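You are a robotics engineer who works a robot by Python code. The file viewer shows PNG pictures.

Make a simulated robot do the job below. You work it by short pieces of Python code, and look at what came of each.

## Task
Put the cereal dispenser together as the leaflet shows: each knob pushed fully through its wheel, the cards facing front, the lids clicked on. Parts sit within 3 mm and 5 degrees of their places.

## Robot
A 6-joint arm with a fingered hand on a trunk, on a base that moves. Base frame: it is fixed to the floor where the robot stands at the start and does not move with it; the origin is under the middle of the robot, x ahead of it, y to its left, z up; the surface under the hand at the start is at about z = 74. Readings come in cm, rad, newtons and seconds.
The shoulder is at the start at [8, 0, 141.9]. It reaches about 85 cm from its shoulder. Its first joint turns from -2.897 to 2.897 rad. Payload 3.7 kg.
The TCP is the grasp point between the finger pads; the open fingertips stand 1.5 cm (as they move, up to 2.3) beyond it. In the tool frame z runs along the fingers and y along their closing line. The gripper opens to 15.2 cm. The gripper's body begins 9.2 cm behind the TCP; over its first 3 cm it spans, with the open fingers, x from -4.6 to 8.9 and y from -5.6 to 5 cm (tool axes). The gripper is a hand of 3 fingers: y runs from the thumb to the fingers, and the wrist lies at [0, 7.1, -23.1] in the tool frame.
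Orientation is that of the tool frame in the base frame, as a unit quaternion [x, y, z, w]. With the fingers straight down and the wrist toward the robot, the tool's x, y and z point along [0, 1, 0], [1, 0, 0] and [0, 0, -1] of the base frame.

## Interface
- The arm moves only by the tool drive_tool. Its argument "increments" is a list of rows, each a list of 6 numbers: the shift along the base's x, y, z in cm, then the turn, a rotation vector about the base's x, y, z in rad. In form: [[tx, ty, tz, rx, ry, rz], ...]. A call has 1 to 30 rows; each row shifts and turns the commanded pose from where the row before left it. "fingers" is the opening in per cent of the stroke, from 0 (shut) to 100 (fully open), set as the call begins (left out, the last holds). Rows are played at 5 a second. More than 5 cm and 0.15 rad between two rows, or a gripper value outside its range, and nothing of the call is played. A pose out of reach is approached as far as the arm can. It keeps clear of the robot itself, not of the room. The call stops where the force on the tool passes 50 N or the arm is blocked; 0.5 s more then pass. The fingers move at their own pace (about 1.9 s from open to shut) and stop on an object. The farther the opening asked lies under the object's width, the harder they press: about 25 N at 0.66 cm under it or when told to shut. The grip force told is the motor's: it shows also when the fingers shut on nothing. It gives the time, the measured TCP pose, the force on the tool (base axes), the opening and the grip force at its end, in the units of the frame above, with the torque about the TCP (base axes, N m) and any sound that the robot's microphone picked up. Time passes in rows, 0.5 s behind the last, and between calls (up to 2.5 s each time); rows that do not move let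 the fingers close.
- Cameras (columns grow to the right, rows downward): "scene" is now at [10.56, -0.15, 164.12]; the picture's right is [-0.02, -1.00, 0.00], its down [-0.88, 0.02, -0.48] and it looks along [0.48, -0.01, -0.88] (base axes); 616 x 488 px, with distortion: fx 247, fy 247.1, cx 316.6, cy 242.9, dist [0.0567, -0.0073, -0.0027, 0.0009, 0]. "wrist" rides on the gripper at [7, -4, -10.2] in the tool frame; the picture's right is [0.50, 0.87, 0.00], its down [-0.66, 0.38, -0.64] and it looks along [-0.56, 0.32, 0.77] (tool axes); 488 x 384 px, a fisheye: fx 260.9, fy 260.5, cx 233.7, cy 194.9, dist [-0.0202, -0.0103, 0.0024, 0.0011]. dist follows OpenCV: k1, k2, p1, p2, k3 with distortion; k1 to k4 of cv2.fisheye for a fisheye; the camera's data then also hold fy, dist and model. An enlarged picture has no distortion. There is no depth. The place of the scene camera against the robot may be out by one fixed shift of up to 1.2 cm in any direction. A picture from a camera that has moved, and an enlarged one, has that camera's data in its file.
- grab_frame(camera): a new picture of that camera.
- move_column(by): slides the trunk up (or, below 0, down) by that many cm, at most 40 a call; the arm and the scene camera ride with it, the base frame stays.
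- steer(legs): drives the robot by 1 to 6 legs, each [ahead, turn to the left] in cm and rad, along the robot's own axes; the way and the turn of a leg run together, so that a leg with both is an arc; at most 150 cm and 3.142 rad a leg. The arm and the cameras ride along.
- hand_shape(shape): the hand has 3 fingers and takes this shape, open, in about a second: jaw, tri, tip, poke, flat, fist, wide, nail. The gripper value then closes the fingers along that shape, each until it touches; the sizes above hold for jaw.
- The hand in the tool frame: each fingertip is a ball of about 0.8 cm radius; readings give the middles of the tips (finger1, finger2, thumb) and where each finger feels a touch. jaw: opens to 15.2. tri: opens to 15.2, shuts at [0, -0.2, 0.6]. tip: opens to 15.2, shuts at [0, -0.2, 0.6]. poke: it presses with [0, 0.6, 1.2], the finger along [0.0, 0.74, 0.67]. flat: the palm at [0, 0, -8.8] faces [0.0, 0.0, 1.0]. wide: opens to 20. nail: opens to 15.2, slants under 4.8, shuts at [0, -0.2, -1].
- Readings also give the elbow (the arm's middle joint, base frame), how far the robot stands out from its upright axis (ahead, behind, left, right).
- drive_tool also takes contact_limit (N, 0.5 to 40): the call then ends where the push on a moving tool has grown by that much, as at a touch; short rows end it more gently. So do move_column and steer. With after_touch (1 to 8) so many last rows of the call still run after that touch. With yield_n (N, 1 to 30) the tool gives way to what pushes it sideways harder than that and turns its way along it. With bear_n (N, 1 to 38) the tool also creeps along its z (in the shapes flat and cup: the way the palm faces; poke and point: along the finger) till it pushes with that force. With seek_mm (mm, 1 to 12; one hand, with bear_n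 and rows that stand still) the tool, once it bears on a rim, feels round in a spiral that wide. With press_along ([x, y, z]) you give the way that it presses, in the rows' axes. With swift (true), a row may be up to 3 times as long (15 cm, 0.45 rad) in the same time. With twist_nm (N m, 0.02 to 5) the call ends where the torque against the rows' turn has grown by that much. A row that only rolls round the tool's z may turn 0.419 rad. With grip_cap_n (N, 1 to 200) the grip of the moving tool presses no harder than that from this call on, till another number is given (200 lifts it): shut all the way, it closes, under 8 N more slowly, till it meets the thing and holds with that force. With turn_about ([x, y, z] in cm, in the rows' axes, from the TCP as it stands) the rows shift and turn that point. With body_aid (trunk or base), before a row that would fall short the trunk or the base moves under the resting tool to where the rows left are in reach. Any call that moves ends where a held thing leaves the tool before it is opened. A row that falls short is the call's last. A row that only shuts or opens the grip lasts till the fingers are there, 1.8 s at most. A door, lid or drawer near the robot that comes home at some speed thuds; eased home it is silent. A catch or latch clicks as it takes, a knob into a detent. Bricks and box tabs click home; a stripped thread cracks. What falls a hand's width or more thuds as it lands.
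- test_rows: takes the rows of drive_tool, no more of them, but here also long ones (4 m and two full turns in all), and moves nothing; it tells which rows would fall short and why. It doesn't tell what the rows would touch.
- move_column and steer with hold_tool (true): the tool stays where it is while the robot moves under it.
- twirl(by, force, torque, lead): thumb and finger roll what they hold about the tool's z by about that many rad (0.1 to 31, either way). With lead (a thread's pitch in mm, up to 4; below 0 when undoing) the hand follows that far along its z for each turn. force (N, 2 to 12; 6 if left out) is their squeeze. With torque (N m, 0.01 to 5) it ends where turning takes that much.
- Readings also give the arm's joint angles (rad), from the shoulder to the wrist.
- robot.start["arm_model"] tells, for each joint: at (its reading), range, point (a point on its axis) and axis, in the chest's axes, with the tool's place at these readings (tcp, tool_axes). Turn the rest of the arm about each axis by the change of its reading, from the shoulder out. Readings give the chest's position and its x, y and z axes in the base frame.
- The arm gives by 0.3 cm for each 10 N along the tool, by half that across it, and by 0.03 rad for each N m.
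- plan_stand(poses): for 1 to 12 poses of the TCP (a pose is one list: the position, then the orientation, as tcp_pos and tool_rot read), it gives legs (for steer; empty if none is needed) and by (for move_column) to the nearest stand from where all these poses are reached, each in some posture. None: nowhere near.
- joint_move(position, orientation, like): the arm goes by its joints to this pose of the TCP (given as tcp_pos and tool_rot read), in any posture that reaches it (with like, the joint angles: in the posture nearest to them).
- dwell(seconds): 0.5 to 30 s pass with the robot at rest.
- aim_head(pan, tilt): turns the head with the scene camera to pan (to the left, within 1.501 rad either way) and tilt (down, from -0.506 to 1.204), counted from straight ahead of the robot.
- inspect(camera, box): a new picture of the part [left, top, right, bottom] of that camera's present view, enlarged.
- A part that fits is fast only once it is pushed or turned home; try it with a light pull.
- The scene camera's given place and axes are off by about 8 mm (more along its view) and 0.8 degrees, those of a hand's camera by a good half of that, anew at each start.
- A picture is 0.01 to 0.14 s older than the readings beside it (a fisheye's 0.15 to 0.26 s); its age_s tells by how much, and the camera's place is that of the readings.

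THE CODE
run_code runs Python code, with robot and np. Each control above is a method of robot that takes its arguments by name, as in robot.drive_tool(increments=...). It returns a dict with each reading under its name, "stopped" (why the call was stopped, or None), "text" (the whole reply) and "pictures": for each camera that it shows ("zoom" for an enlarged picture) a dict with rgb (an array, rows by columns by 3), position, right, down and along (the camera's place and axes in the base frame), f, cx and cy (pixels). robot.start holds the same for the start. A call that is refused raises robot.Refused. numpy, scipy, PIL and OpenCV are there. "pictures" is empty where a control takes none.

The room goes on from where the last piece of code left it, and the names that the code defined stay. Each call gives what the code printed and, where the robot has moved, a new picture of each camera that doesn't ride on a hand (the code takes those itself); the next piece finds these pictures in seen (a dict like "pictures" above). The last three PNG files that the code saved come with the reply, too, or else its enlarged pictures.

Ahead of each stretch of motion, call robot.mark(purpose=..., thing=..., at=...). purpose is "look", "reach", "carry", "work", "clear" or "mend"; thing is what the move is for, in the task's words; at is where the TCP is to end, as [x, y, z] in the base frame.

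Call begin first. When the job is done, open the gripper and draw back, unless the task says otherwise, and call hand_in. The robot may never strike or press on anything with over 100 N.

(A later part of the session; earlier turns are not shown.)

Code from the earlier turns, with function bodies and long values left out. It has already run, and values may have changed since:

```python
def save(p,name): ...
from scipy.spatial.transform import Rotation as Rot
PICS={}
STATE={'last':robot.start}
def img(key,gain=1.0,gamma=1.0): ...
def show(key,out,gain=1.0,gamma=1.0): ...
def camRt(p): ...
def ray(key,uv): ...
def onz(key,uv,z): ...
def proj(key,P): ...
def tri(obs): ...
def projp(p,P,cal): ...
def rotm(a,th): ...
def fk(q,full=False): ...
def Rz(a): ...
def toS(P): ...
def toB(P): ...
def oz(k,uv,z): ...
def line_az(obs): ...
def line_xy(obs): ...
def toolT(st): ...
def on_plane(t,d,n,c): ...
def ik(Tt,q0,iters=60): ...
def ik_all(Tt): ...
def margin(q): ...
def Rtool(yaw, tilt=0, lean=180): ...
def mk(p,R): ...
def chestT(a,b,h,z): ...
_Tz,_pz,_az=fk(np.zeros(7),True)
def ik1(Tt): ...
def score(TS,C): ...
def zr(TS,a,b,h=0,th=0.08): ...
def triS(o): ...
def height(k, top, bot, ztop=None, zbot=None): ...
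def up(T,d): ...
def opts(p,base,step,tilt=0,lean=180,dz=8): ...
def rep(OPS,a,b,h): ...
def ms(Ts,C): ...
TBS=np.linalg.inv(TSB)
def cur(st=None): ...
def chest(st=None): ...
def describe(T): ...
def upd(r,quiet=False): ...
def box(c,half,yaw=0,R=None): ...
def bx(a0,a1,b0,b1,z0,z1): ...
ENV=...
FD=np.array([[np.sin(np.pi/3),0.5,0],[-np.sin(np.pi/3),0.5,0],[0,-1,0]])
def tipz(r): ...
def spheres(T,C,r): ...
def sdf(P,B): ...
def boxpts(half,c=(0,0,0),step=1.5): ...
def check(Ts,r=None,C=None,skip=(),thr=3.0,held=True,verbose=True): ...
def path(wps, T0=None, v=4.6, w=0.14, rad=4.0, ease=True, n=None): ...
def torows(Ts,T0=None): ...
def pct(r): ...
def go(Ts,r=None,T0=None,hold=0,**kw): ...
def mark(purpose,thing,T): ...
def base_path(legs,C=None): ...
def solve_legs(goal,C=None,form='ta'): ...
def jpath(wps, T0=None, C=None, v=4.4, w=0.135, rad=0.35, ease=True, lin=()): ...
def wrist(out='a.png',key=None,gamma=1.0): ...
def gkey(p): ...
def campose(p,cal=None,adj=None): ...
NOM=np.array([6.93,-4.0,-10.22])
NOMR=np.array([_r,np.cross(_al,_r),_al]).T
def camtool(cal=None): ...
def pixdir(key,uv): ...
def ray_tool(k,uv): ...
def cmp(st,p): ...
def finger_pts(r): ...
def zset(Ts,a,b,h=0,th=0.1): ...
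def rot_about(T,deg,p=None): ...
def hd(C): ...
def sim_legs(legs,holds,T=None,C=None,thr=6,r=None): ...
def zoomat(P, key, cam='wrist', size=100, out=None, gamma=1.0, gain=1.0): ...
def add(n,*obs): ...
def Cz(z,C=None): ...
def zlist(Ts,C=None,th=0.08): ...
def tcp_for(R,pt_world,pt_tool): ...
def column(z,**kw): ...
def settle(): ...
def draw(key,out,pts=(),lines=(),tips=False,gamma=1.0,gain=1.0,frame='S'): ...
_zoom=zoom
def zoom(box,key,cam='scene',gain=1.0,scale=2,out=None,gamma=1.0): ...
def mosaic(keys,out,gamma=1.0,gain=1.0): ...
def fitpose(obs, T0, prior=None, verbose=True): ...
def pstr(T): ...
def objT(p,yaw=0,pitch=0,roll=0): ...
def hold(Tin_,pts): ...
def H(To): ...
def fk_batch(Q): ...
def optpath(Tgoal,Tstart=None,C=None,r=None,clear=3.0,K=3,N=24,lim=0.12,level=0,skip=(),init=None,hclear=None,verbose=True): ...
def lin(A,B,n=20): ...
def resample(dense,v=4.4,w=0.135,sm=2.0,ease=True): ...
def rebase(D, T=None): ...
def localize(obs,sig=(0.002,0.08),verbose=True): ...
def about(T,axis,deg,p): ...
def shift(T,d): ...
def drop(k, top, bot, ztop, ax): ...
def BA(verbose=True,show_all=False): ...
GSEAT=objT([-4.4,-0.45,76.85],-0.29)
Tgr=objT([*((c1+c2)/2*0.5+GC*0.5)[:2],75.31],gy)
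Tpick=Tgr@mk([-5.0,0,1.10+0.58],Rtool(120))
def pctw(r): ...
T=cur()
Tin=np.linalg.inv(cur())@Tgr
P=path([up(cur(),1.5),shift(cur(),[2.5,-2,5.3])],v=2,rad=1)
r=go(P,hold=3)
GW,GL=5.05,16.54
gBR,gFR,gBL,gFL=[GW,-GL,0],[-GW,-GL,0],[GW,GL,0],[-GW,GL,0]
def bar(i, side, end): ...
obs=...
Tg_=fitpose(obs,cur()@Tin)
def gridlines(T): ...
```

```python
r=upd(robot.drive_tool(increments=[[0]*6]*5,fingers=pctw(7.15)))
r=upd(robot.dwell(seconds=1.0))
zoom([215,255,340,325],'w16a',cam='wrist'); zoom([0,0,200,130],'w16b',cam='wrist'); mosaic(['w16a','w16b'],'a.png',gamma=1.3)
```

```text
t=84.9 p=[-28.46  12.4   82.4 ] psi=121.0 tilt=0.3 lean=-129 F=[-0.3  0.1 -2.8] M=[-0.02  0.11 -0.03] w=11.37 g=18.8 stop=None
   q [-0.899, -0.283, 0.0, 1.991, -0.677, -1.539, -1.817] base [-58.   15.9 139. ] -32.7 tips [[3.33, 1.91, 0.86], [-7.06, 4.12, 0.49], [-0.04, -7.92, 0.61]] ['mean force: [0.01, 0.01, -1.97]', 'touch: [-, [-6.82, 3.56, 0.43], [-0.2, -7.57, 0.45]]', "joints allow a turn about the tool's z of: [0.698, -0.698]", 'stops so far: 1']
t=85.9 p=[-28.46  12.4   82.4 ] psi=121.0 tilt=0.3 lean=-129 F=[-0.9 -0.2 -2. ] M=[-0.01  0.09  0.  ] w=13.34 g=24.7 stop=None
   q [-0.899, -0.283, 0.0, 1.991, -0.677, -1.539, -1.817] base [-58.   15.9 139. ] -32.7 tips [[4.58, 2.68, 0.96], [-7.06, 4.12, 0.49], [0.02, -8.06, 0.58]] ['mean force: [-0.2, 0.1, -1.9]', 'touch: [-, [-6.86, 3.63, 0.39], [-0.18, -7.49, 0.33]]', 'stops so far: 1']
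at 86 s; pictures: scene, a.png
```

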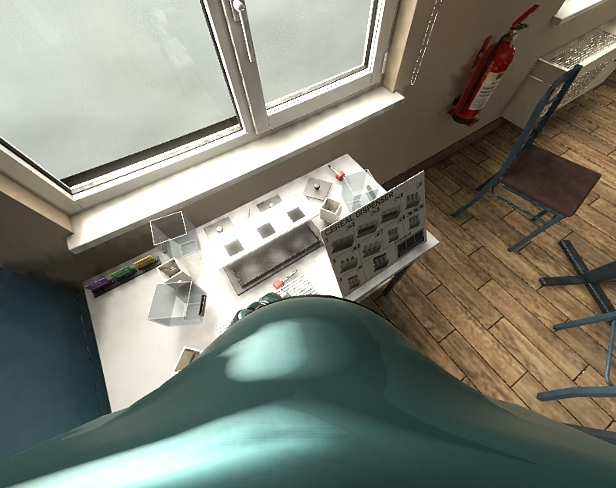

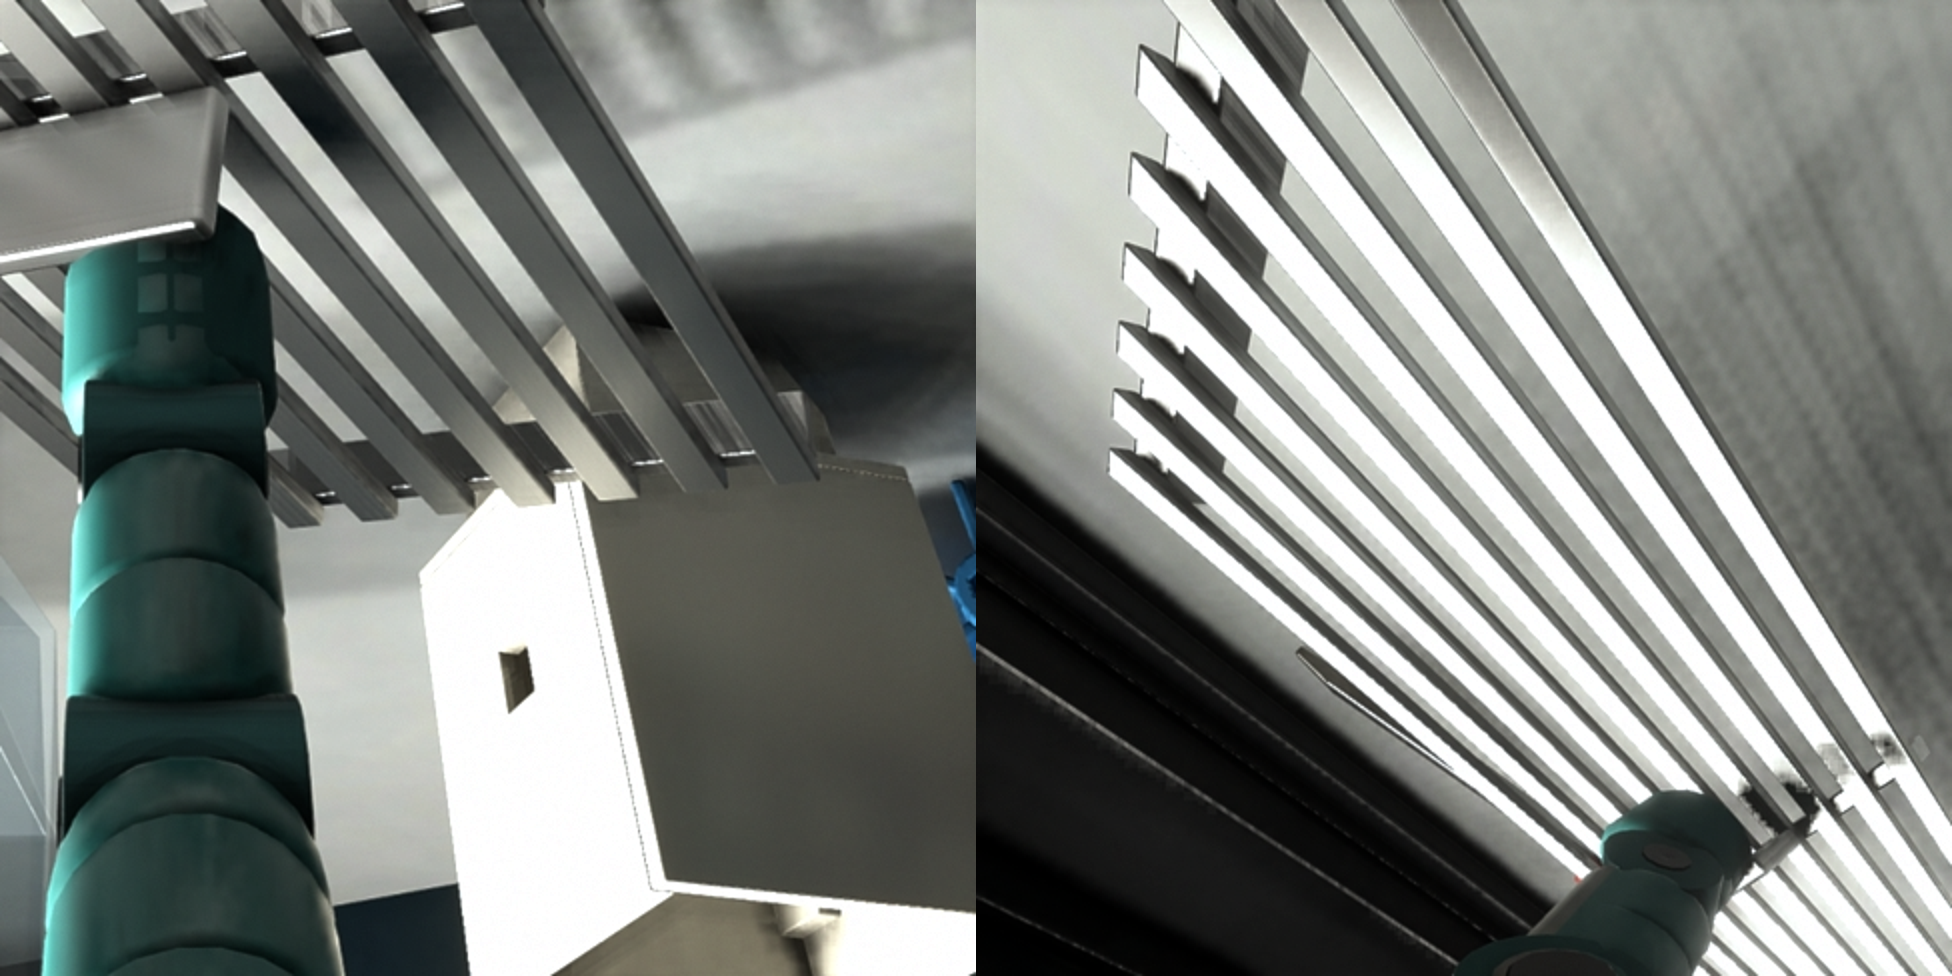

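```python
obs=[('w16b',(133,472),gBR),('w16b',(160,93),bar(5,1,-1)),('w16b',(620,868),(gBR,gBL)),('w16a',(775,484),bar(8,1,1)),('w16a',(818,481),gFL),('w16a',(515,506),bar(5,1,1)),('w16a',(361,521),bar(3,1,1)),('w16a',(198,240),[-1.5,6.35,1.72])]
Tg2=fitpose(obs,Tg_)
T=cur(); piv=np.array([(T@[*STATE['last']['touch'][i],1])[:3] for i in (1,2)]); print(piv, (np.linalg.inv(Tg2)@np.c_[piv,[1,1]].T).T)
Drel=Tg2@np.linalg.inv(Tg_); print('motion',pstr(Drel))
Tin=np.linalg.inv(T)@Tg2; pv=(np.linalg.inv(Tg2)@[*piv.mean(0),1])[:3]; print(pv)
```

```text
fit p=[-24.07  12.25  80.43] yaw=0.45 pitch=9.71 roll=0.53 res [5.4, 1.0, 14.0, 3.5, 1.8, 0.4, 2.5, 4.6] sd deg [0.09 0.2  0.07] cm [0.01 0.03 0.01]
[[-24.445  19.044  82.044]
 [-24.454   6.072  82.06 ]] [[-0.594  6.813  1.471  1.   ]
 [-0.705 -6.158  1.587  1.   ]]
motion p=[-7.89  0.09 -2.01] yaw=-0.16 pitch=5.39 roll=0.11
[-0.649  0.328  1.529]
at 86 s; pictures: none, as the robot has not moved
```

```python
pvt=np.mean([STATE['last']['touch'][i] for i in (1,2)],axis=0)
Rh0=Rot.from_euler('ZYX',[-0.29,9.71,0],degrees=True).as_matrix()@Tin[:3,:3].T   # hand turn that squares the grille
print(describe(mk([0,0,0],Rh0)))
def Hg(a,z,tau,b=-0.45):
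    R=rotm(np.array([0,1.,0]),-np.radians(tau))@Rh0; return mk(np.array([a,b+pv[1],z])-R@pvt,R)
def grille_at(T,droop):
    G=T@Tin; return about(G,G[:3,1],droop-9.71,(T@[*pvt,1])[:3])
def spheres(T,C,r):
    S=[];N=[]; rs=r if isinstance(r,tuple) else (r,r,r)
    for i,d in enumerate(FD):
        for (rr,z,rad) in finger_pts(rs[i]): S.append([*(d*rr+[0,0,z]),rad]);N.append('fing%d'%i)
    for k in range(8):
        for z in (-10.2,-12,-14): S.append([3.6*np.cos(k*np.pi/4),3.6*np.sin(k*np.pi/4),z,1.2]);N.append('body')
    S.append([7.3,-4.2,-11,2.4]);N.append('cam'); S.append([0,2,-17,4.8]);N.append('body');S.append([0,4.5,-20,5]);N.append('wrist');S.append([0,7.1,-23.1,5.7]);N.append('wrist')
    S=np.array(S); S[:,:3]=S[:,:3]@T[:3,:3].T+T[:3,3]
    if C is not None:
        q,D,E,W=ik1(np.linalg.inv(C)@T)
        if q is not None:
            ex=[[*(E+(W-E)*f),5.5] for f in np.linspace(0,1,7)]+[[*(_pz[1]+(E-_pz[1])*f),6.0] for f in np.linspace(0,1,7)]
            ex=np.array(ex); ex[:,:3]=ex[:,:3]@C[:3,:3].T+C[:3,3]; S=np.r_[S,ex]; N+=['forearm']*7+['upper']*7
    return S,N
Wg=[Hg(-21.5,84.2,3,b=10),Hg(-13.5,83.6,7,b=1.5),Hg(-10.5,82.4,7),Hg(-6.3,80.4,7),Hg(-4.72,79.45,6),Hg(-4.82,78.95,3)]
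for droop in (12,20):
    Tx=np.linalg.inv(cur())@grille_at(cur(),droop); hold(Tx,boxpts([5.05,16.53,0.61],[0,0,-0.61]))
    print('droop',droop)
    for w in Wg: check([w],r=[(5.3,8.15,8.1)] and None or 8.12,thr=0.9,verbose=False); print('  ',np.round(w[:3,3],1),check([w],r=8.12,thr=0.9,verbose=False)[2])
```

```text
p=[0. 0. 0.] psi=120.3 tilt=0.4 lean=117
droop 12
   [-25.5  10.2  84.3] {}
   [-17.5   1.7  83.5] {}
   [-14.5  -0.2  82.3] {}
   [-10.3  -0.2  80.3] {('trayF', 'h'): (0.56, 'held', 0), ('trayL', 'h'): (0.24, 'held', 0), ('trayR', 'h'): (0.09, 'held', 0)}
   [-8.7 -0.2 79.4] {('base', 'h'): (0.79, 'held', 0), ('top', 'r'): (0.5, 'fing2', 0), ('trayF', 'h'): (0.13, 'held', 0), ('trayB', 'h'): (-0.01, 'held', 0), ('trayL', 'h'): (0.2, 'held', 0), ('trayR', 'h'): (0.09, 'held', 0), ('k1s', 'r'): (0.49, 'fing0', 0)}
   [-8.8 -0.2 79.1] {('base', 'h'): (0.02, 'held', 0), ('top', 'r'): (0.49, 'fing2', 0), ('trayF', 'h'): (-0.08, 'held', 0), ('trayB', 'h'): (0.2, 'held', 0), ('trayL', 'h'): (0.2, 'held', 0), ('trayR', 'h'): (0.09, 'held', 0), ('k1s', 'r'): (0.67, 'fing0', 0)}
droop 20
   [-25.5  10.2  84.3] {}
   [-17.5   1.7  83.5] {}
   [-14.5  -0.2  82.3] {}
   [-10.3  -0.2  80.3] {('trayL', 'h'): (0.23, 'held', 0), ('trayR', 'h'): (0.1, 'held', 0)}
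   [-8.7 -0.2 79.4] {('base', 'h'): (0.07, 'held', 0), ('top', 'r'): (0.5, 'fing2', 0), ('trayF', 'h'): (0.49, 'held', 0), ('trayB', 'h'): (0.33, 'held', 0), ('trayL', 'h'): (0.21, 'held', 0), ('trayR', 'h'): (0.1, 'held', 0), ('k1s', 'r'): (0.49, 'fing0', 0)}
   [-8.8 -0.2 79.1] {('table', 'h'): (0.57, 'held', 0), ('base', 'h'): (-0.66, 'held', 0), ('top', 'r'): (0.49, 'fing2', 0), ('trayF', 'h'): (0.25, 'held', 0), ('trayB', 'h'): (0.58, 'held', 0), ('trayL', 'h'): (0.2, 'held', 0), ('trayR', 'h'): (0.1, 'held', 0), ('k1s', 'r'): (0.67, 'fing0', 0)}
at 86 s; pictures: none, as the robot has not moved
```

```python
import inspect
print(describe(cur()))
print(list(ENV.keys()) if isinstance(ENV,dict) else len(ENV))
```

```text
p=[-28.46  12.4   82.4 ] psi=121.0 tilt=0.3 lean=-129
['table', 'base', 'top', 'back', 'fridge', 'sill', 'wall', 'leaflet', 'leaffoot', 'ho1', 'ho2', 'ho3', 'h1', 'h2', 'h3', 'w1', 'w2', 'w3', 'k1', 'k2', 'k3', 'cards', 'l1', 'l2', 'l3', 'prop', 'trayF', 'trayB', 'trayL', 'trayR', 'k1s']
at 86 s; pictures: none, as the robot has not moved
```

```python
Wg=[Hg(-21.5,84.2,3,b=10),Hg(-13.5,83.6,7,b=1.5),Hg(-10.5,82.4,7),Hg(-6.3,80.4,7),Hg(-4.72,79.45,6),Hg(-4.82,78.95,3)]
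for T in Wg: print(describe(T))
Ts=path(Wg[:3],v=3.5)
res=check(Ts,r=7.15,held=False)
for dr in (10,15,20):
    G=[grille_at(T,dr) for T in Ts]
    c=np.array([[[ (g@[x,y,z,1])[:3] for x in(-5.05,5.05) for z in (0,-1.23)] for y in (-16.5,16.5)] for g in G]).reshape(len(G),-1,3)
    print(dr,c[:,:,2].min(1).round(1),c[:,:,0].max(1).round(1))
```

```text
p=[-25.53  10.22  84.34] psi=120.3 tilt=3.2 lean=174
p=[-17.53   1.72  83.46] psi=120.3 tilt=7.2 lean=177
p=[-14.53  -0.23  82.26] psi=120.3 tilt=7.2 lean=177
p=[-10.33  -0.23  80.26] psi=120.3 tilt=7.2 lean=177
p=[-8.75 -0.23 79.38] psi=120.3 tilt=6.2 lean=177
p=[-8.85 -0.23 79.09] psi=120.3 tilt=3.2 lean=174
n=8 min margin 0.27 at 0 q=[-0.862 -0.268  0.     2.009 -0.682 -1.528 -1.852] maxjump 0.10 end q=[-0.388  0.027  0.     1.664 -0.551 -1.134 -2.15 ] clear: {'leaflet': (1.56, 'cam', 7)}
10 [79.3 80.6 80.7 80.6 80.6 80.2 79.6 79.3] [-17.8 -15.5 -13.4 -11.4  -9.3  -7.2  -5.5  -4.8]
15 [78.9 80.1 80.2 80.2 80.1 79.8 79.1 78.9] [-18.  -15.8 -13.7 -11.6  -9.5  -7.3  -5.7  -5. ]
20 [78.4 79.7 79.8 79.7 79.7 79.3 78.7 78.4] [-18.2 -16.  -13.9 -11.8  -9.7  -7.6  -5.9  -5.2]
at 86 s; pictures: none, as the robot has not moved
```

```python
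mark('carry','grille',Wg[-1])
r=go(Ts,hold=2)
print(r['text'])
p=wrist('a.png')
zoom([215,255,340,325],'gp1','wrist',out='b.png')
zoom([0,0,200,130],'gp2','wrist',out='c.png')
```

```text
t=88.4 p=[-14.54  -0.66  82.25] psi=120.1 tilt=7.3 lean=177 F=[-0.1  0.3 -1.9] M=[ 0.02  0.08 -0.01] w=11.24 g=16.1 stop=None
   q [-0.38, 0.031, 0.0, 1.655, -0.552, -1.129, -2.152] base [-57.9  15.9 139. ] -32.7 tips [[2.85, 1.67, 0.81], [-7.06, 4.12, 0.49], [-0.06, -7.89, 0.59]] ['mean force: [0.32, 0.24, -1.54]', 'touch: [-, [-6.85, 3.61, 0.42], [-0.1, -7.54, 0.45]]', "joints allow a turn about the tool's z of: [1.571, -0.524]", 'stops so far: 1']
t: 88.4
tcp_pos: [48.38, -2.39, 82.25]
tool_rot: [-0.114, 0.991, -0.028, 0.057]
wrist_force: [0.0, 0.3, -1.9]
mean force: [0.32, 0.24, -1.54]
moment: [0.04, 0.07, -0.01]
width: 11.24
grasp_force: 16.1
shape: wide
fingertips: [[2.85, 1.67, 0.81], [-7.06, 4.12, 0.49], [-0.06, -7.89, 0.59]]
touch: [-, [-6.85, 3.61, 0.42], [-0.1, -7.54, 0.45]]
joint angles: [-0.38, 0.031, 0.0, 1.655, -0.552, -1.129, -2.152]
elbow: [20.99, 18.0, 105.34]
joints allow a turn about the tool's z of: [1.571, -0.524]
trunk travel left (down, up): [-75.1, 8.9]
robot x, y, heading: [11.71, 26.1, -0.864]
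stands out: [53.9, 26.8, 30.4, 30.4]
chest position: [11.7, 26.1, 139.03]
chest axes: [[0.648, -0.7616, -0.0003], [0.7616, 0.648, -0.0001], [0.0003, -0.0002, 1.0]]
head pan, tilt: [-0.024, 1.073]
stops so far: 1
at 88 s; pictures: scene, a.png, b.png, c.png
```

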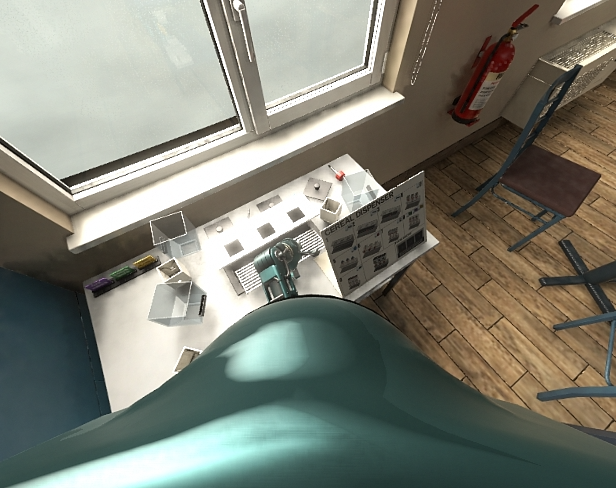

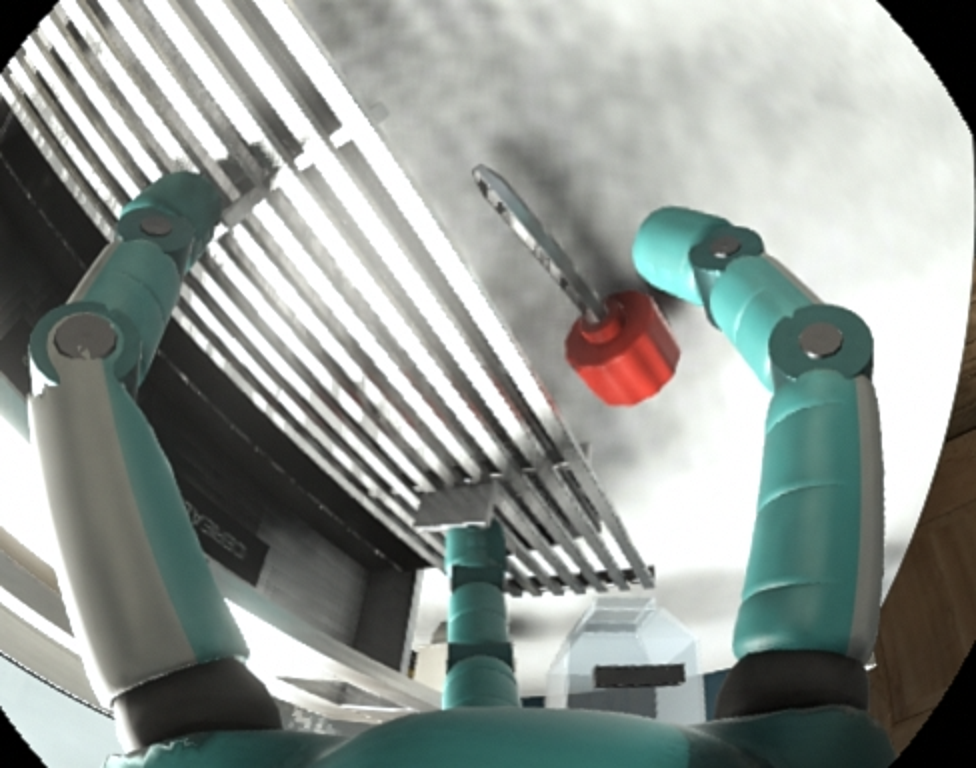

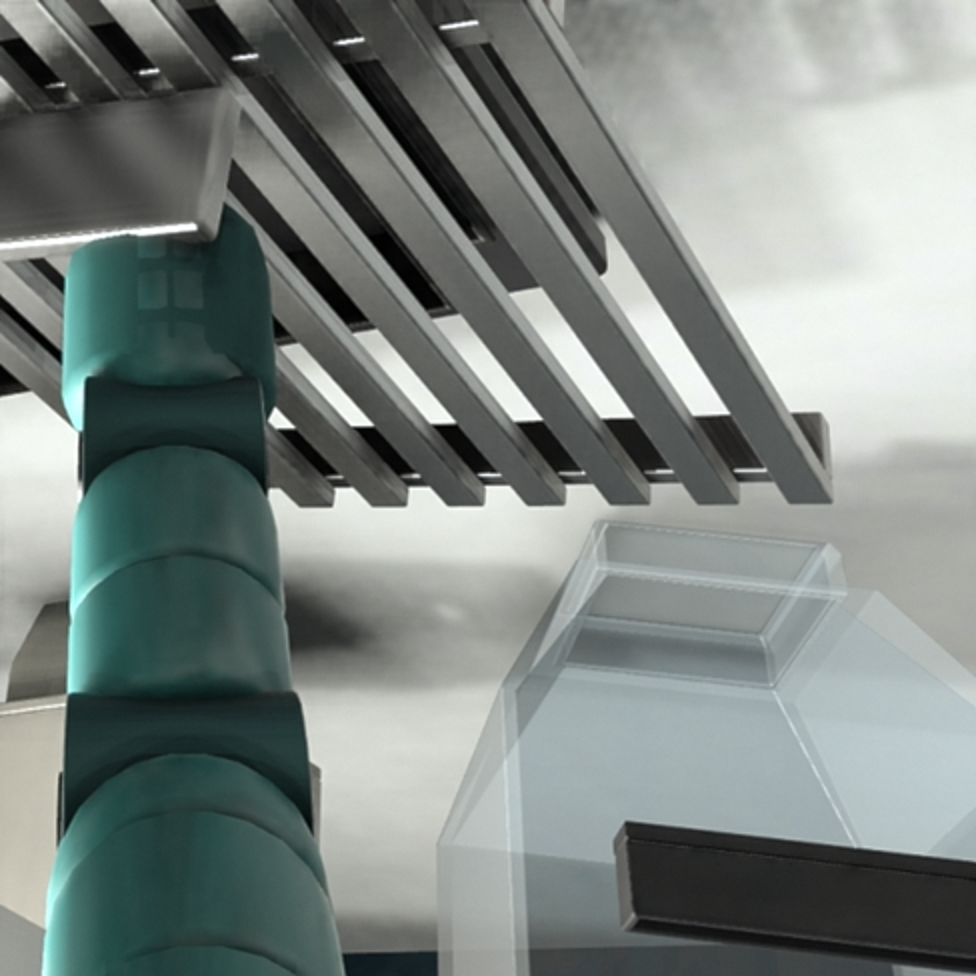

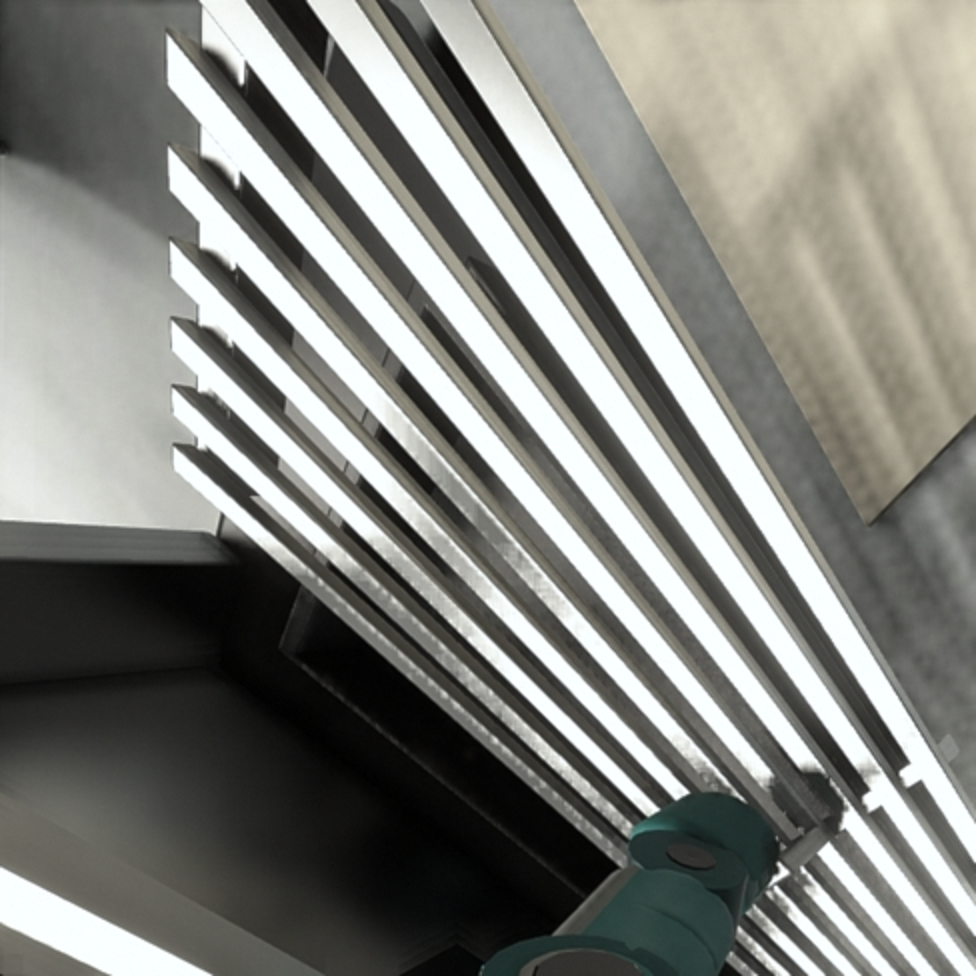

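```python
print(gBR,gFR,gBL,gFL)
obs=[]
for i,(f,b) in {8:((832,503),(781,504)),7:((740,503),(691,504)),6:((651,503),(606,504)),5:((567,504),(524,505)),4:((486,505),(446,506)),3:((409,506),(370,507))}.items():
    obs+= [('gp1',np.array(f,float),bar(i,-1,1)),('gp1',np.array(b,float),bar(i,1,1))]
for i,(b,f) in {0:((176,470),(175,447)),1:((174,413),(173,387)),2:((172,349),(171,319)),3:((171,275),(170,240)),4:((170,189),(169,147)),5:((168,82),(166,30))}.items():
    obs+= [('gp2',np.array(f,float),bar(i,-1,-1)),('gp2',np.array(b,float),bar(i,1,-1))]
G=fitpose(obs,cur()@Tin)
print(pstr(cur()@Tin))
print(describe(cur()))
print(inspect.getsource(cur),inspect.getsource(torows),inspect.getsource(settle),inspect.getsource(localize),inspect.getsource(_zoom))
for k in('gp1','gp2'):
    R,t=campose(PICS[k]); print(toS(t),PICS[k].get('age_s'))
```

```text
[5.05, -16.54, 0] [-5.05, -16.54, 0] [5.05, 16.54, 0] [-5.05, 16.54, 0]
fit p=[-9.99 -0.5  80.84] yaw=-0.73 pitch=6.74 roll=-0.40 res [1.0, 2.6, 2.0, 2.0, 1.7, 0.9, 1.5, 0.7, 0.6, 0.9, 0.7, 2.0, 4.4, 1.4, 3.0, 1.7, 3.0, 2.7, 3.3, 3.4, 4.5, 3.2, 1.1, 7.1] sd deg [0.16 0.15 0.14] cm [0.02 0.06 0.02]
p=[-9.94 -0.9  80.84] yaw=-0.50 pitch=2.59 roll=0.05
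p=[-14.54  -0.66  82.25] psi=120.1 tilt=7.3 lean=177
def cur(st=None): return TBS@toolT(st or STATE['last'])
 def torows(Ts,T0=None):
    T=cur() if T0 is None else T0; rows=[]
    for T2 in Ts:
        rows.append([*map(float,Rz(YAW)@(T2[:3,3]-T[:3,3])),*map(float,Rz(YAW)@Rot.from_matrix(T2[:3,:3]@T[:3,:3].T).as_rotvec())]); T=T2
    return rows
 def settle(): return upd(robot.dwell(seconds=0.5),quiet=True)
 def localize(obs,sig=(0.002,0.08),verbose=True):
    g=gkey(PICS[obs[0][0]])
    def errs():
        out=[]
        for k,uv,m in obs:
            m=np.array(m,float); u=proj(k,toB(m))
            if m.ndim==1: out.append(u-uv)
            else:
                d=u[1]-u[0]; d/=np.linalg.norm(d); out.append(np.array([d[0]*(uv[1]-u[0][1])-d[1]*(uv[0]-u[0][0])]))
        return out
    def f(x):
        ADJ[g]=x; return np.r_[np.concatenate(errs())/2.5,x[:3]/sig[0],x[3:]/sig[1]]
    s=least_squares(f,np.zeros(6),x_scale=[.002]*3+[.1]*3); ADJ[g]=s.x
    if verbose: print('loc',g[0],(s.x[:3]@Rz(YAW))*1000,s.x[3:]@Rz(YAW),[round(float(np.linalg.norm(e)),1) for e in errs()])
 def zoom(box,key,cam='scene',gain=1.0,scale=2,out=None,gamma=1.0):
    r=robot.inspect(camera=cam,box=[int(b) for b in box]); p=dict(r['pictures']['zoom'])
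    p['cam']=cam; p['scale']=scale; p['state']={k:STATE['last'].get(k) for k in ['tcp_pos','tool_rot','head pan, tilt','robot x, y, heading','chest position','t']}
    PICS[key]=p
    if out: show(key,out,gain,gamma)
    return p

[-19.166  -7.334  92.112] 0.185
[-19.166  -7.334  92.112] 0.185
at 88 s; pictures: none, as the robot has not moved
```

```python
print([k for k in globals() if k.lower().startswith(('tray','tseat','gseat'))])
print({k:ENV[k] for k in ['trayF','trayL']})
def rect(T,ha,hb,z=0):
    c=[(T@[x,y,z,1])[:3] for x,y in[(-ha,-hb),(-ha,hb),(ha,hb),(ha,-hb)]]
    return [(c[i],c[(i+1)%4]) for i in range(4)]
Tt=objT([-4.4,-0.45,77.32],-0.3)
L=rect(Tt,5.22,16.7)+rect(Tt,5.52,17.0)
Ts_=objT([0,0,0],-0.15)
L+=[(np.array([-11.3,-20.5,75.32]),np.array([-11.3,19.45,75.32]),(0,255,255)),(np.array([-11.3,19.45,75.32]),np.array([7.75,19.45,75.32]),(0,255,255)),(np.array([-11.3,-20.5,75.32]),np.array([7.75,-20.5,75.32]),(0,255,255)),(np.array([-4.92,-20.5,87.11]),np.array([-4.92,19.45,87.11]),(0,255,255))]
draw('gp1','a.png',lines=L,gamma=0.7); draw('gp2','b.png',lines=L,gamma=0.6)
```

```text
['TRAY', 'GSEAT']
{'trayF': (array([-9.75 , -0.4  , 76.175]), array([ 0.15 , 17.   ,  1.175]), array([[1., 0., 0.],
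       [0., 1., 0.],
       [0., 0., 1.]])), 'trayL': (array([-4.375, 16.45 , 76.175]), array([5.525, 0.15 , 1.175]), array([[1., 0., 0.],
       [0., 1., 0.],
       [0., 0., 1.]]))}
at 88 s; pictures: a.png, b.png
```

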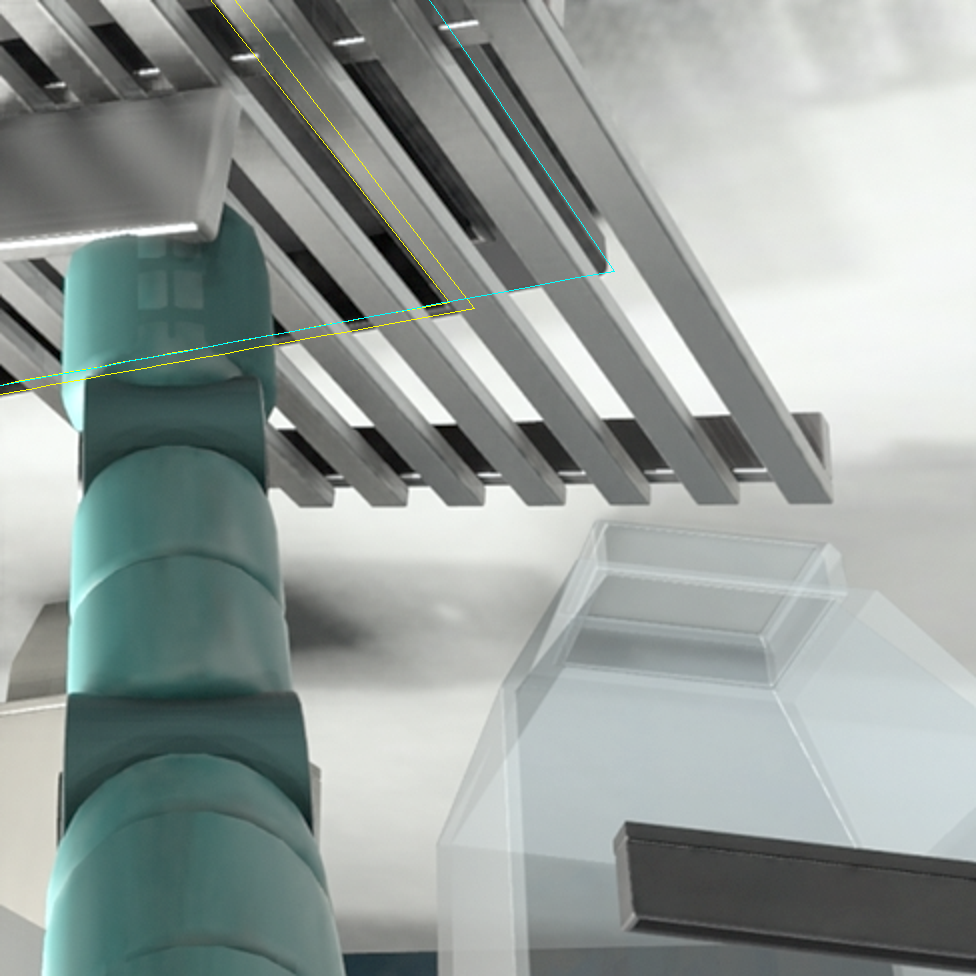

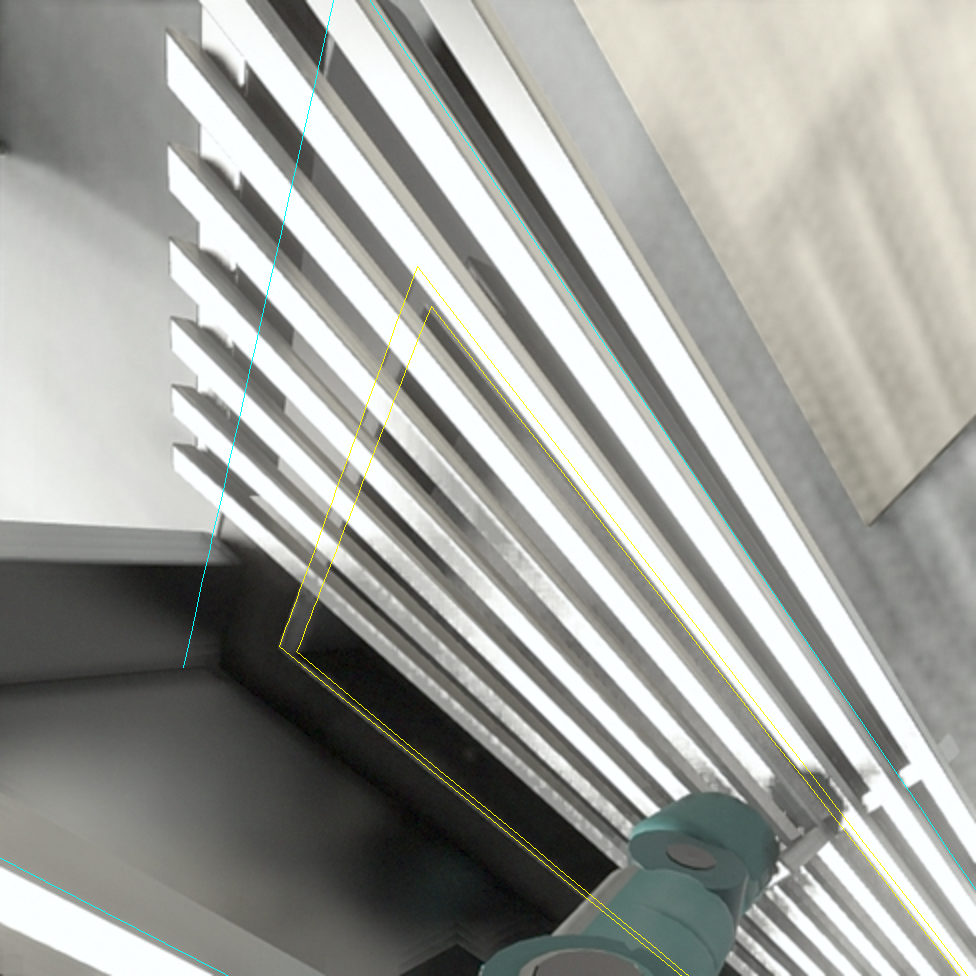

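```python
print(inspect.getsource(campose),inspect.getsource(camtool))
print((cur()@[*camtool()[1],1])[:3], toS(campose(PICS['gp1'])[1]))
p=robot.grab_frame(camera='wrist'); print({k:v for k,v in p.items() if k not in('pictures',)})
p=p['pictures']['wrist']; print(toS(np.array(p['position'])),(cur()@[7,-4,-10.2,1])[:3])
print(pv,pvt)
```

```text
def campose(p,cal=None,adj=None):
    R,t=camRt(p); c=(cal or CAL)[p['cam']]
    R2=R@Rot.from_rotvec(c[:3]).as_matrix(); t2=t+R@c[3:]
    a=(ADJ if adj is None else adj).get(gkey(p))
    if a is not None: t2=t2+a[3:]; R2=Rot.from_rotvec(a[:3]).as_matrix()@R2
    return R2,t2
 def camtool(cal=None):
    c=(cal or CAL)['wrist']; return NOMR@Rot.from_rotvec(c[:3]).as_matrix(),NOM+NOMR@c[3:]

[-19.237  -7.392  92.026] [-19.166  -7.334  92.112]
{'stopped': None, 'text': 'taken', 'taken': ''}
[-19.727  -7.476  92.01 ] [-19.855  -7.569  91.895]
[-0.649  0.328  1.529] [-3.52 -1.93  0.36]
at 88 s; pictures: none, as the robot has not moved
```

```python
def handpic(p):
    R,t=camRt(p); Rh=R@NOMR.T; return TBS@mk(t-Rh@NOM,Rh)
Th=handpic(PICS['gp1']); print(describe(Th))
Tin2=np.linalg.inv(Th)@G
pvg=(np.linalg.inv(Tin2)@[*pvt,1])[:3]; print('pivot in grille',pvg)
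def Hg2(a,z,tau):
    # hand pose: grille yaw -0.29, roll 0, pitch = 14.0 - tau, centre b=-0.45, pivot at (a,z)
    Gr=objT([0,0,0],-0.29,14.0-tau,0); pp=Gr[:3,:3]@pvg
    Gr[:3,3]=[a-pp[0],-0.45,z-pp[2]]
    return Gr@np.linalg.inv(Tin2)
W2=[Hg2(-6.3,80.4,7),Hg2(-4.72,79.45,6),Hg2(-4.82,78.95,3)]
for T in W2:
    g=T@Tin2; print(describe(T),pstr(g))
    for dr in (0,3):
        g2=about(g,g[:3,1],dr,(T@[*pvt,1])[:3])
        print('   ',dr,[ (g2@[x,0,z,1])[[0,2]].round(2).tolist() for x in(-5.05,5.05) for z in (0,-1.23)])
Ts=path(W2,T0=Th,v=1.2,rad=1.0)
res=check(Ts,r=7.15,held=False)
for T in Ts:
    g=T@Tin2;print([ (g@[x,0,z,1])[[0,2]].round(2).tolist() for x in(-5.05,5.05) for z in (0,-1.23)])
```

```text
p=[-14.48  -0.62  82.32] psi=120.1 tilt=7.3 lean=176
pivot in grille [-0.652 -0.042  1.556]
p=[-10.33  -0.61  80.27] psi=120.5 tilt=7.0 lean=-180 p=[-5.84 -0.45 78.78] yaw=-0.29 pitch=7.00 roll=-0.00
    0 [[-10.85, 79.39], [-11.0, 78.17], [-0.83, 78.16], [-0.98, 76.94]]
    3 [[-10.9, 79.63], [-11.11, 78.42], [-0.95, 77.88], [-1.17, 76.67]]
p=[-8.75 -0.61 79.39] psi=120.5 tilt=6.0 lean=-180 p=[-4.29 -0.45 77.82] yaw=-0.29 pitch=8.00 roll=-0.00
    0 [[-9.29, 78.52], [-9.46, 77.3], [0.71, 77.12], [0.54, 75.9]]
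    3 [[-9.33, 78.76], [-9.57, 77.55], [0.58, 76.83], [0.35, 75.63]]
p=[-8.85 -0.61 79.1 ] psi=120.5 tilt=3.0 lean=-180 p=[-4.48 -0.45 77.3 ] yaw=-0.29 pitch=11.00 roll=-0.00
    0 [[-9.43, 78.26], [-9.67, 77.05], [0.48, 76.33], [0.25, 75.13]]
    3 [[-9.46, 78.5], [-9.76, 77.31], [0.34, 76.06], [0.04, 74.87]]
n=8 min margin 0.68 at 0 q=[-0.38   0.046  0.     1.633 -0.552 -1.121 -2.148] maxjump 0.07 end q=[-0.409  0.26   0.     1.253 -0.595 -1.057 -2.07 ] clear: {'leaflet': (1.59, 'cam', 0), 'trayF': (2.95, 'fing1', 3), 'top': (0.55, 'fing2', 6), 'k1s': (0.61, 'fing0', 6), 'base': (2.57, 'fing2', 7)}
[[-14.44, 81.16], [-14.59, 79.94], [-4.41, 79.97], [-4.56, 78.75]]
[[-13.51, 80.7], [-13.66, 79.48], [-3.48, 79.5], [-3.63, 78.28]]
[[-12.57, 80.24], [-12.72, 79.02], [-2.55, 79.03], [-2.69, 77.81]]
[[-11.64, 79.78], [-11.79, 78.56], [-1.61, 78.56], [-1.76, 77.33]]
[[-10.71, 79.3], [-10.87, 78.08], [-0.69, 78.04], [-0.85, 76.82]]
[[-9.81, 78.81], [-9.97, 77.59], [0.2, 77.46], [0.04, 76.24]]
[[-9.35, 78.44], [-9.54, 77.23], [0.63, 76.87], [0.44, 75.65]]
[[-9.43, 78.26], [-9.67, 77.05], [0.48, 76.33], [0.25, 75.13]]
at 88 s; pictures: none, as the robot has not moved
```

```python
Tin=Tin2
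r=go(Ts,T0=Th,contact_limit=6,hold=1)
print(r['text'])
p=wrist('a.png')
zoom([190,240,340,330],'gp3','wrist',out='b.png',gamma=0.7)
zoom([0,0,200,130],'gp4','wrist',out='c.png',gamma=0.7)
```

```text
t=91.9 p=[-8.79 -0.31 79.08] psi=120.5 tilt=3.0 lean=176 F=[-0.4 -0.4 -1.1] M=[-0.12  0.03 -0.07] w=11.15 g=13.5 stop=None
   q [-0.417, 0.262, 0.0, 1.248, -0.604, -1.056, -2.059] base [-58.   15.9 139. ] -32.7 tips [[2.78, 1.55, 0.73], [-6.99, 3.99, 0.63], [-0.01, -8.03, 0.61]] ['touch: [-, [-6.65, 3.61, 0.46], [-0.19, -7.47, 0.47]]', "joints allow a turn about the tool's z of: [1.571, -0.524]", 'stops so far: 1']
t: 91.9
tcp_pos: [53.98, -3.73, 79.08]
tool_rot: [-0.118, 0.993, -0.012, 0.023]
wrist_force: [-0.5, -0.3, -1.1]
moment: [-0.11, 0.06, -0.07]
width: 11.15
grasp_force: 13.5
shape: wide
fingertips: [[2.78, 1.55, 0.73], [-6.99, 3.99, 0.63], [-0.01, -8.03, 0.61]]
touch: [-, [-6.65, 3.61, 0.46], [-0.19, -7.47, 0.47]]
joint angles: [-0.417, 0.262, 0.0, 1.248, -0.604, -1.056, -2.059]
elbow: [27.79, 14.92, 106.75]
joints allow a turn about the tool's z of: [1.571, -0.524]
trunk travel left (down, up): [-75.1, 8.9]
robot x, y, heading: [11.71, 26.1, -0.864]
stands out: [58.6, 26.8, 30.4, 30.4]
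chest position: [11.67, 26.11, 139.03]
chest axes: [[0.648, -0.7616, -0.0001], [0.7616, 0.648, 0.0], [0.0001, -0.0001, 1.0]]
head pan, tilt: [-0.024, 1.073]
stops so far: 1
at 92 s; pictures: scene, a.png, b.png, c.png
```

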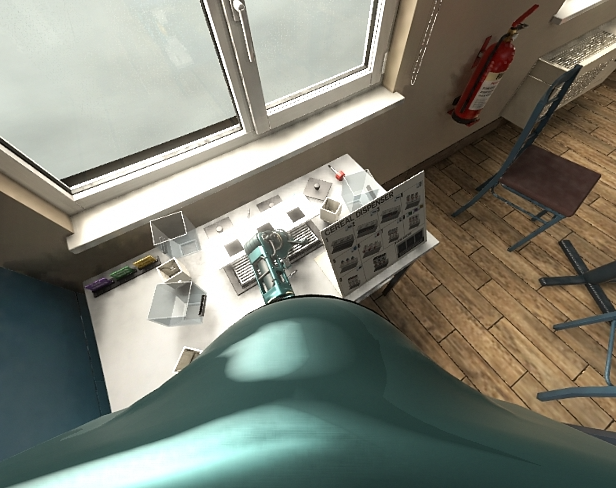

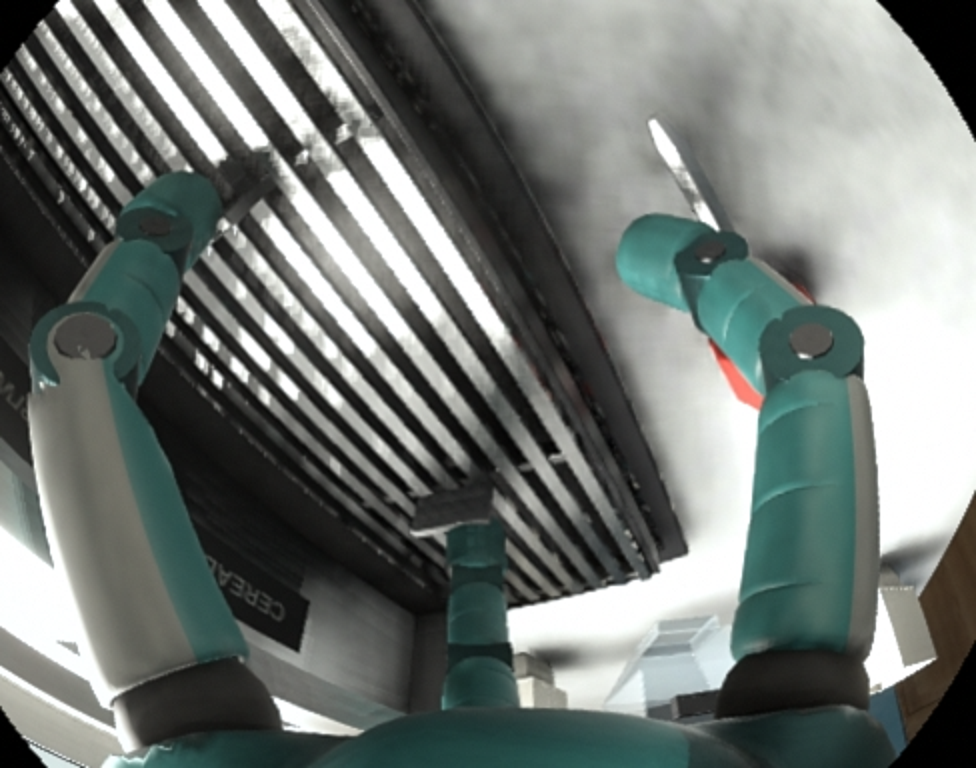

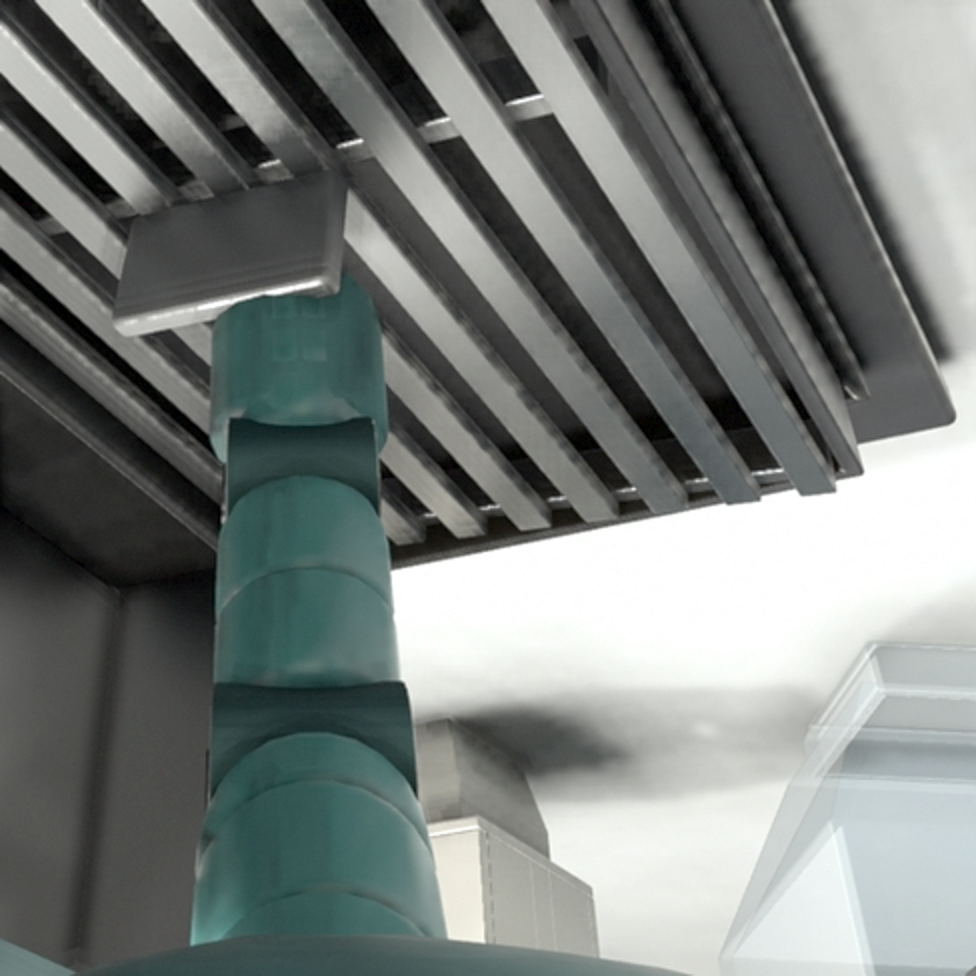

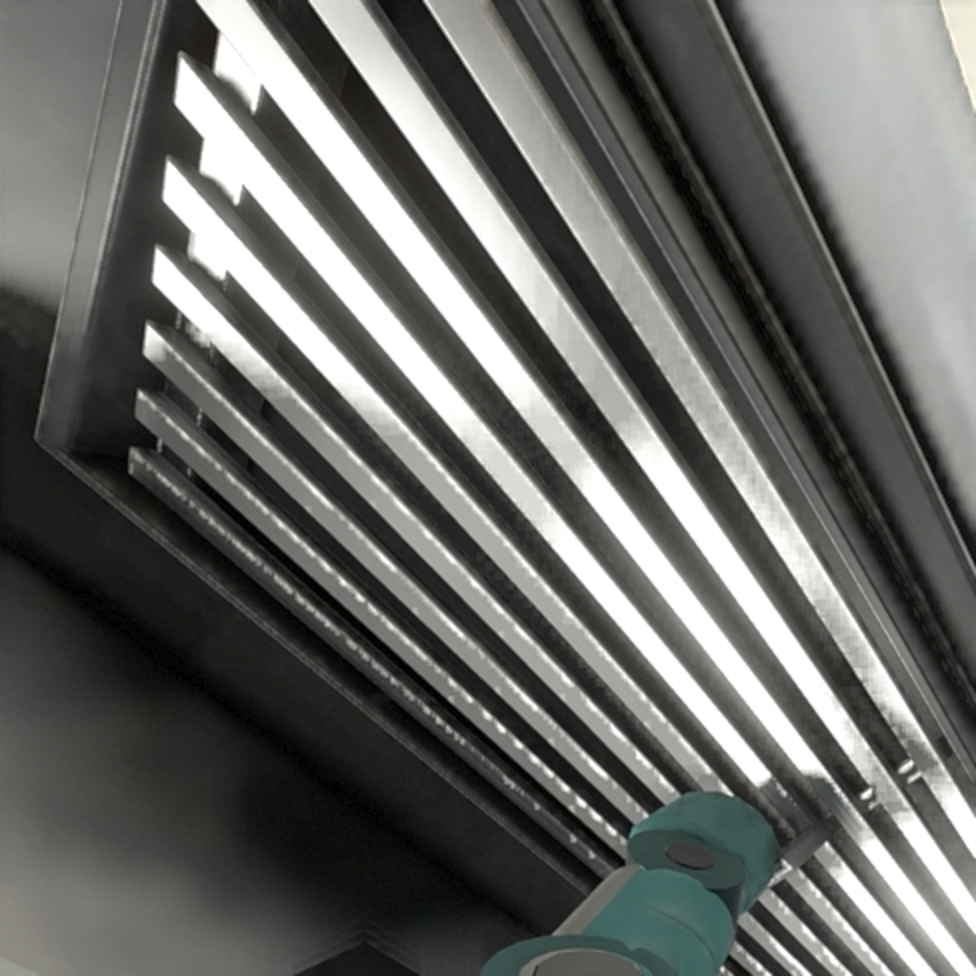

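```python
obs=[]
for i,(f,b) in {8:((836,490),(801,495)),7:((760,499),(726,503)),6:((688,509),(654,514)),5:((620,518),(585,522)),4:((553,527),(520,531)),3:((488,534),(457,538))}.items():
    obs+= [('gp3',np.array(f,float),bar(i,-1,1)),('gp3',np.array(b,float),bar(i,1,1))]
for i,(b,f) in {0:((129,472),(130,447)),1:((136,416),(138,389)),2:((144,355),(146,321)),3:((153,286),(156,247)),4:((163,203),(167,156)),5:((175,104),(179,52))}.items():
    obs+= [('gp4',np.array(f,float),bar(i,-1,-1)),('gp4',np.array(b,float),bar(i,1,-1))]
G=fitpose(obs,cur()@Tin)
print(describe(handpic(PICS['gp3'])))
for y in(-16.54,16.54): print([ (G@[x,y,z,1])[:3].round(2).tolist() for x in(-5.05,5.05) for z in (0,-1.23)])
L=rect(Tt,5.22,16.7)+rect(Tt,5.52,17.0)
draw('gp3','a.png',lines=L,gamma=0.7); draw('gp4','b.png',lines=L,gamma=0.6)
```

```text
fit p=[-4.39 -0.4  77.41] yaw=-0.01 pitch=4.44 roll=0.11 res [0.8, 3.1, 1.6, 2.3, 1.1, 0.6, 0.4, 0.9, 1.2, 1.3, 1.4, 1.0, 2.2, 1.0, 2.3, 1.7, 1.3, 1.2, 2.9, 2.5, 0.6, 1.4, 2.3, 4.1] sd deg [0.18 0.16 0.11] cm [0.02 0.06 0.02]
p=[-8.95 -0.47 79.21] psi=120.5 tilt=3.2 lean=177
[[-9.43, -16.94, 77.77], [-9.53, -16.93, 76.54], [0.64, -16.94, 76.98], [0.54, -16.93, 75.76]]
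[[-9.42, 16.15, 77.83], [-9.52, 16.15, 76.6], [0.65, 16.14, 77.05], [0.55, 16.15, 75.82]]
at 92 s; pictures: a.png, b.png
```

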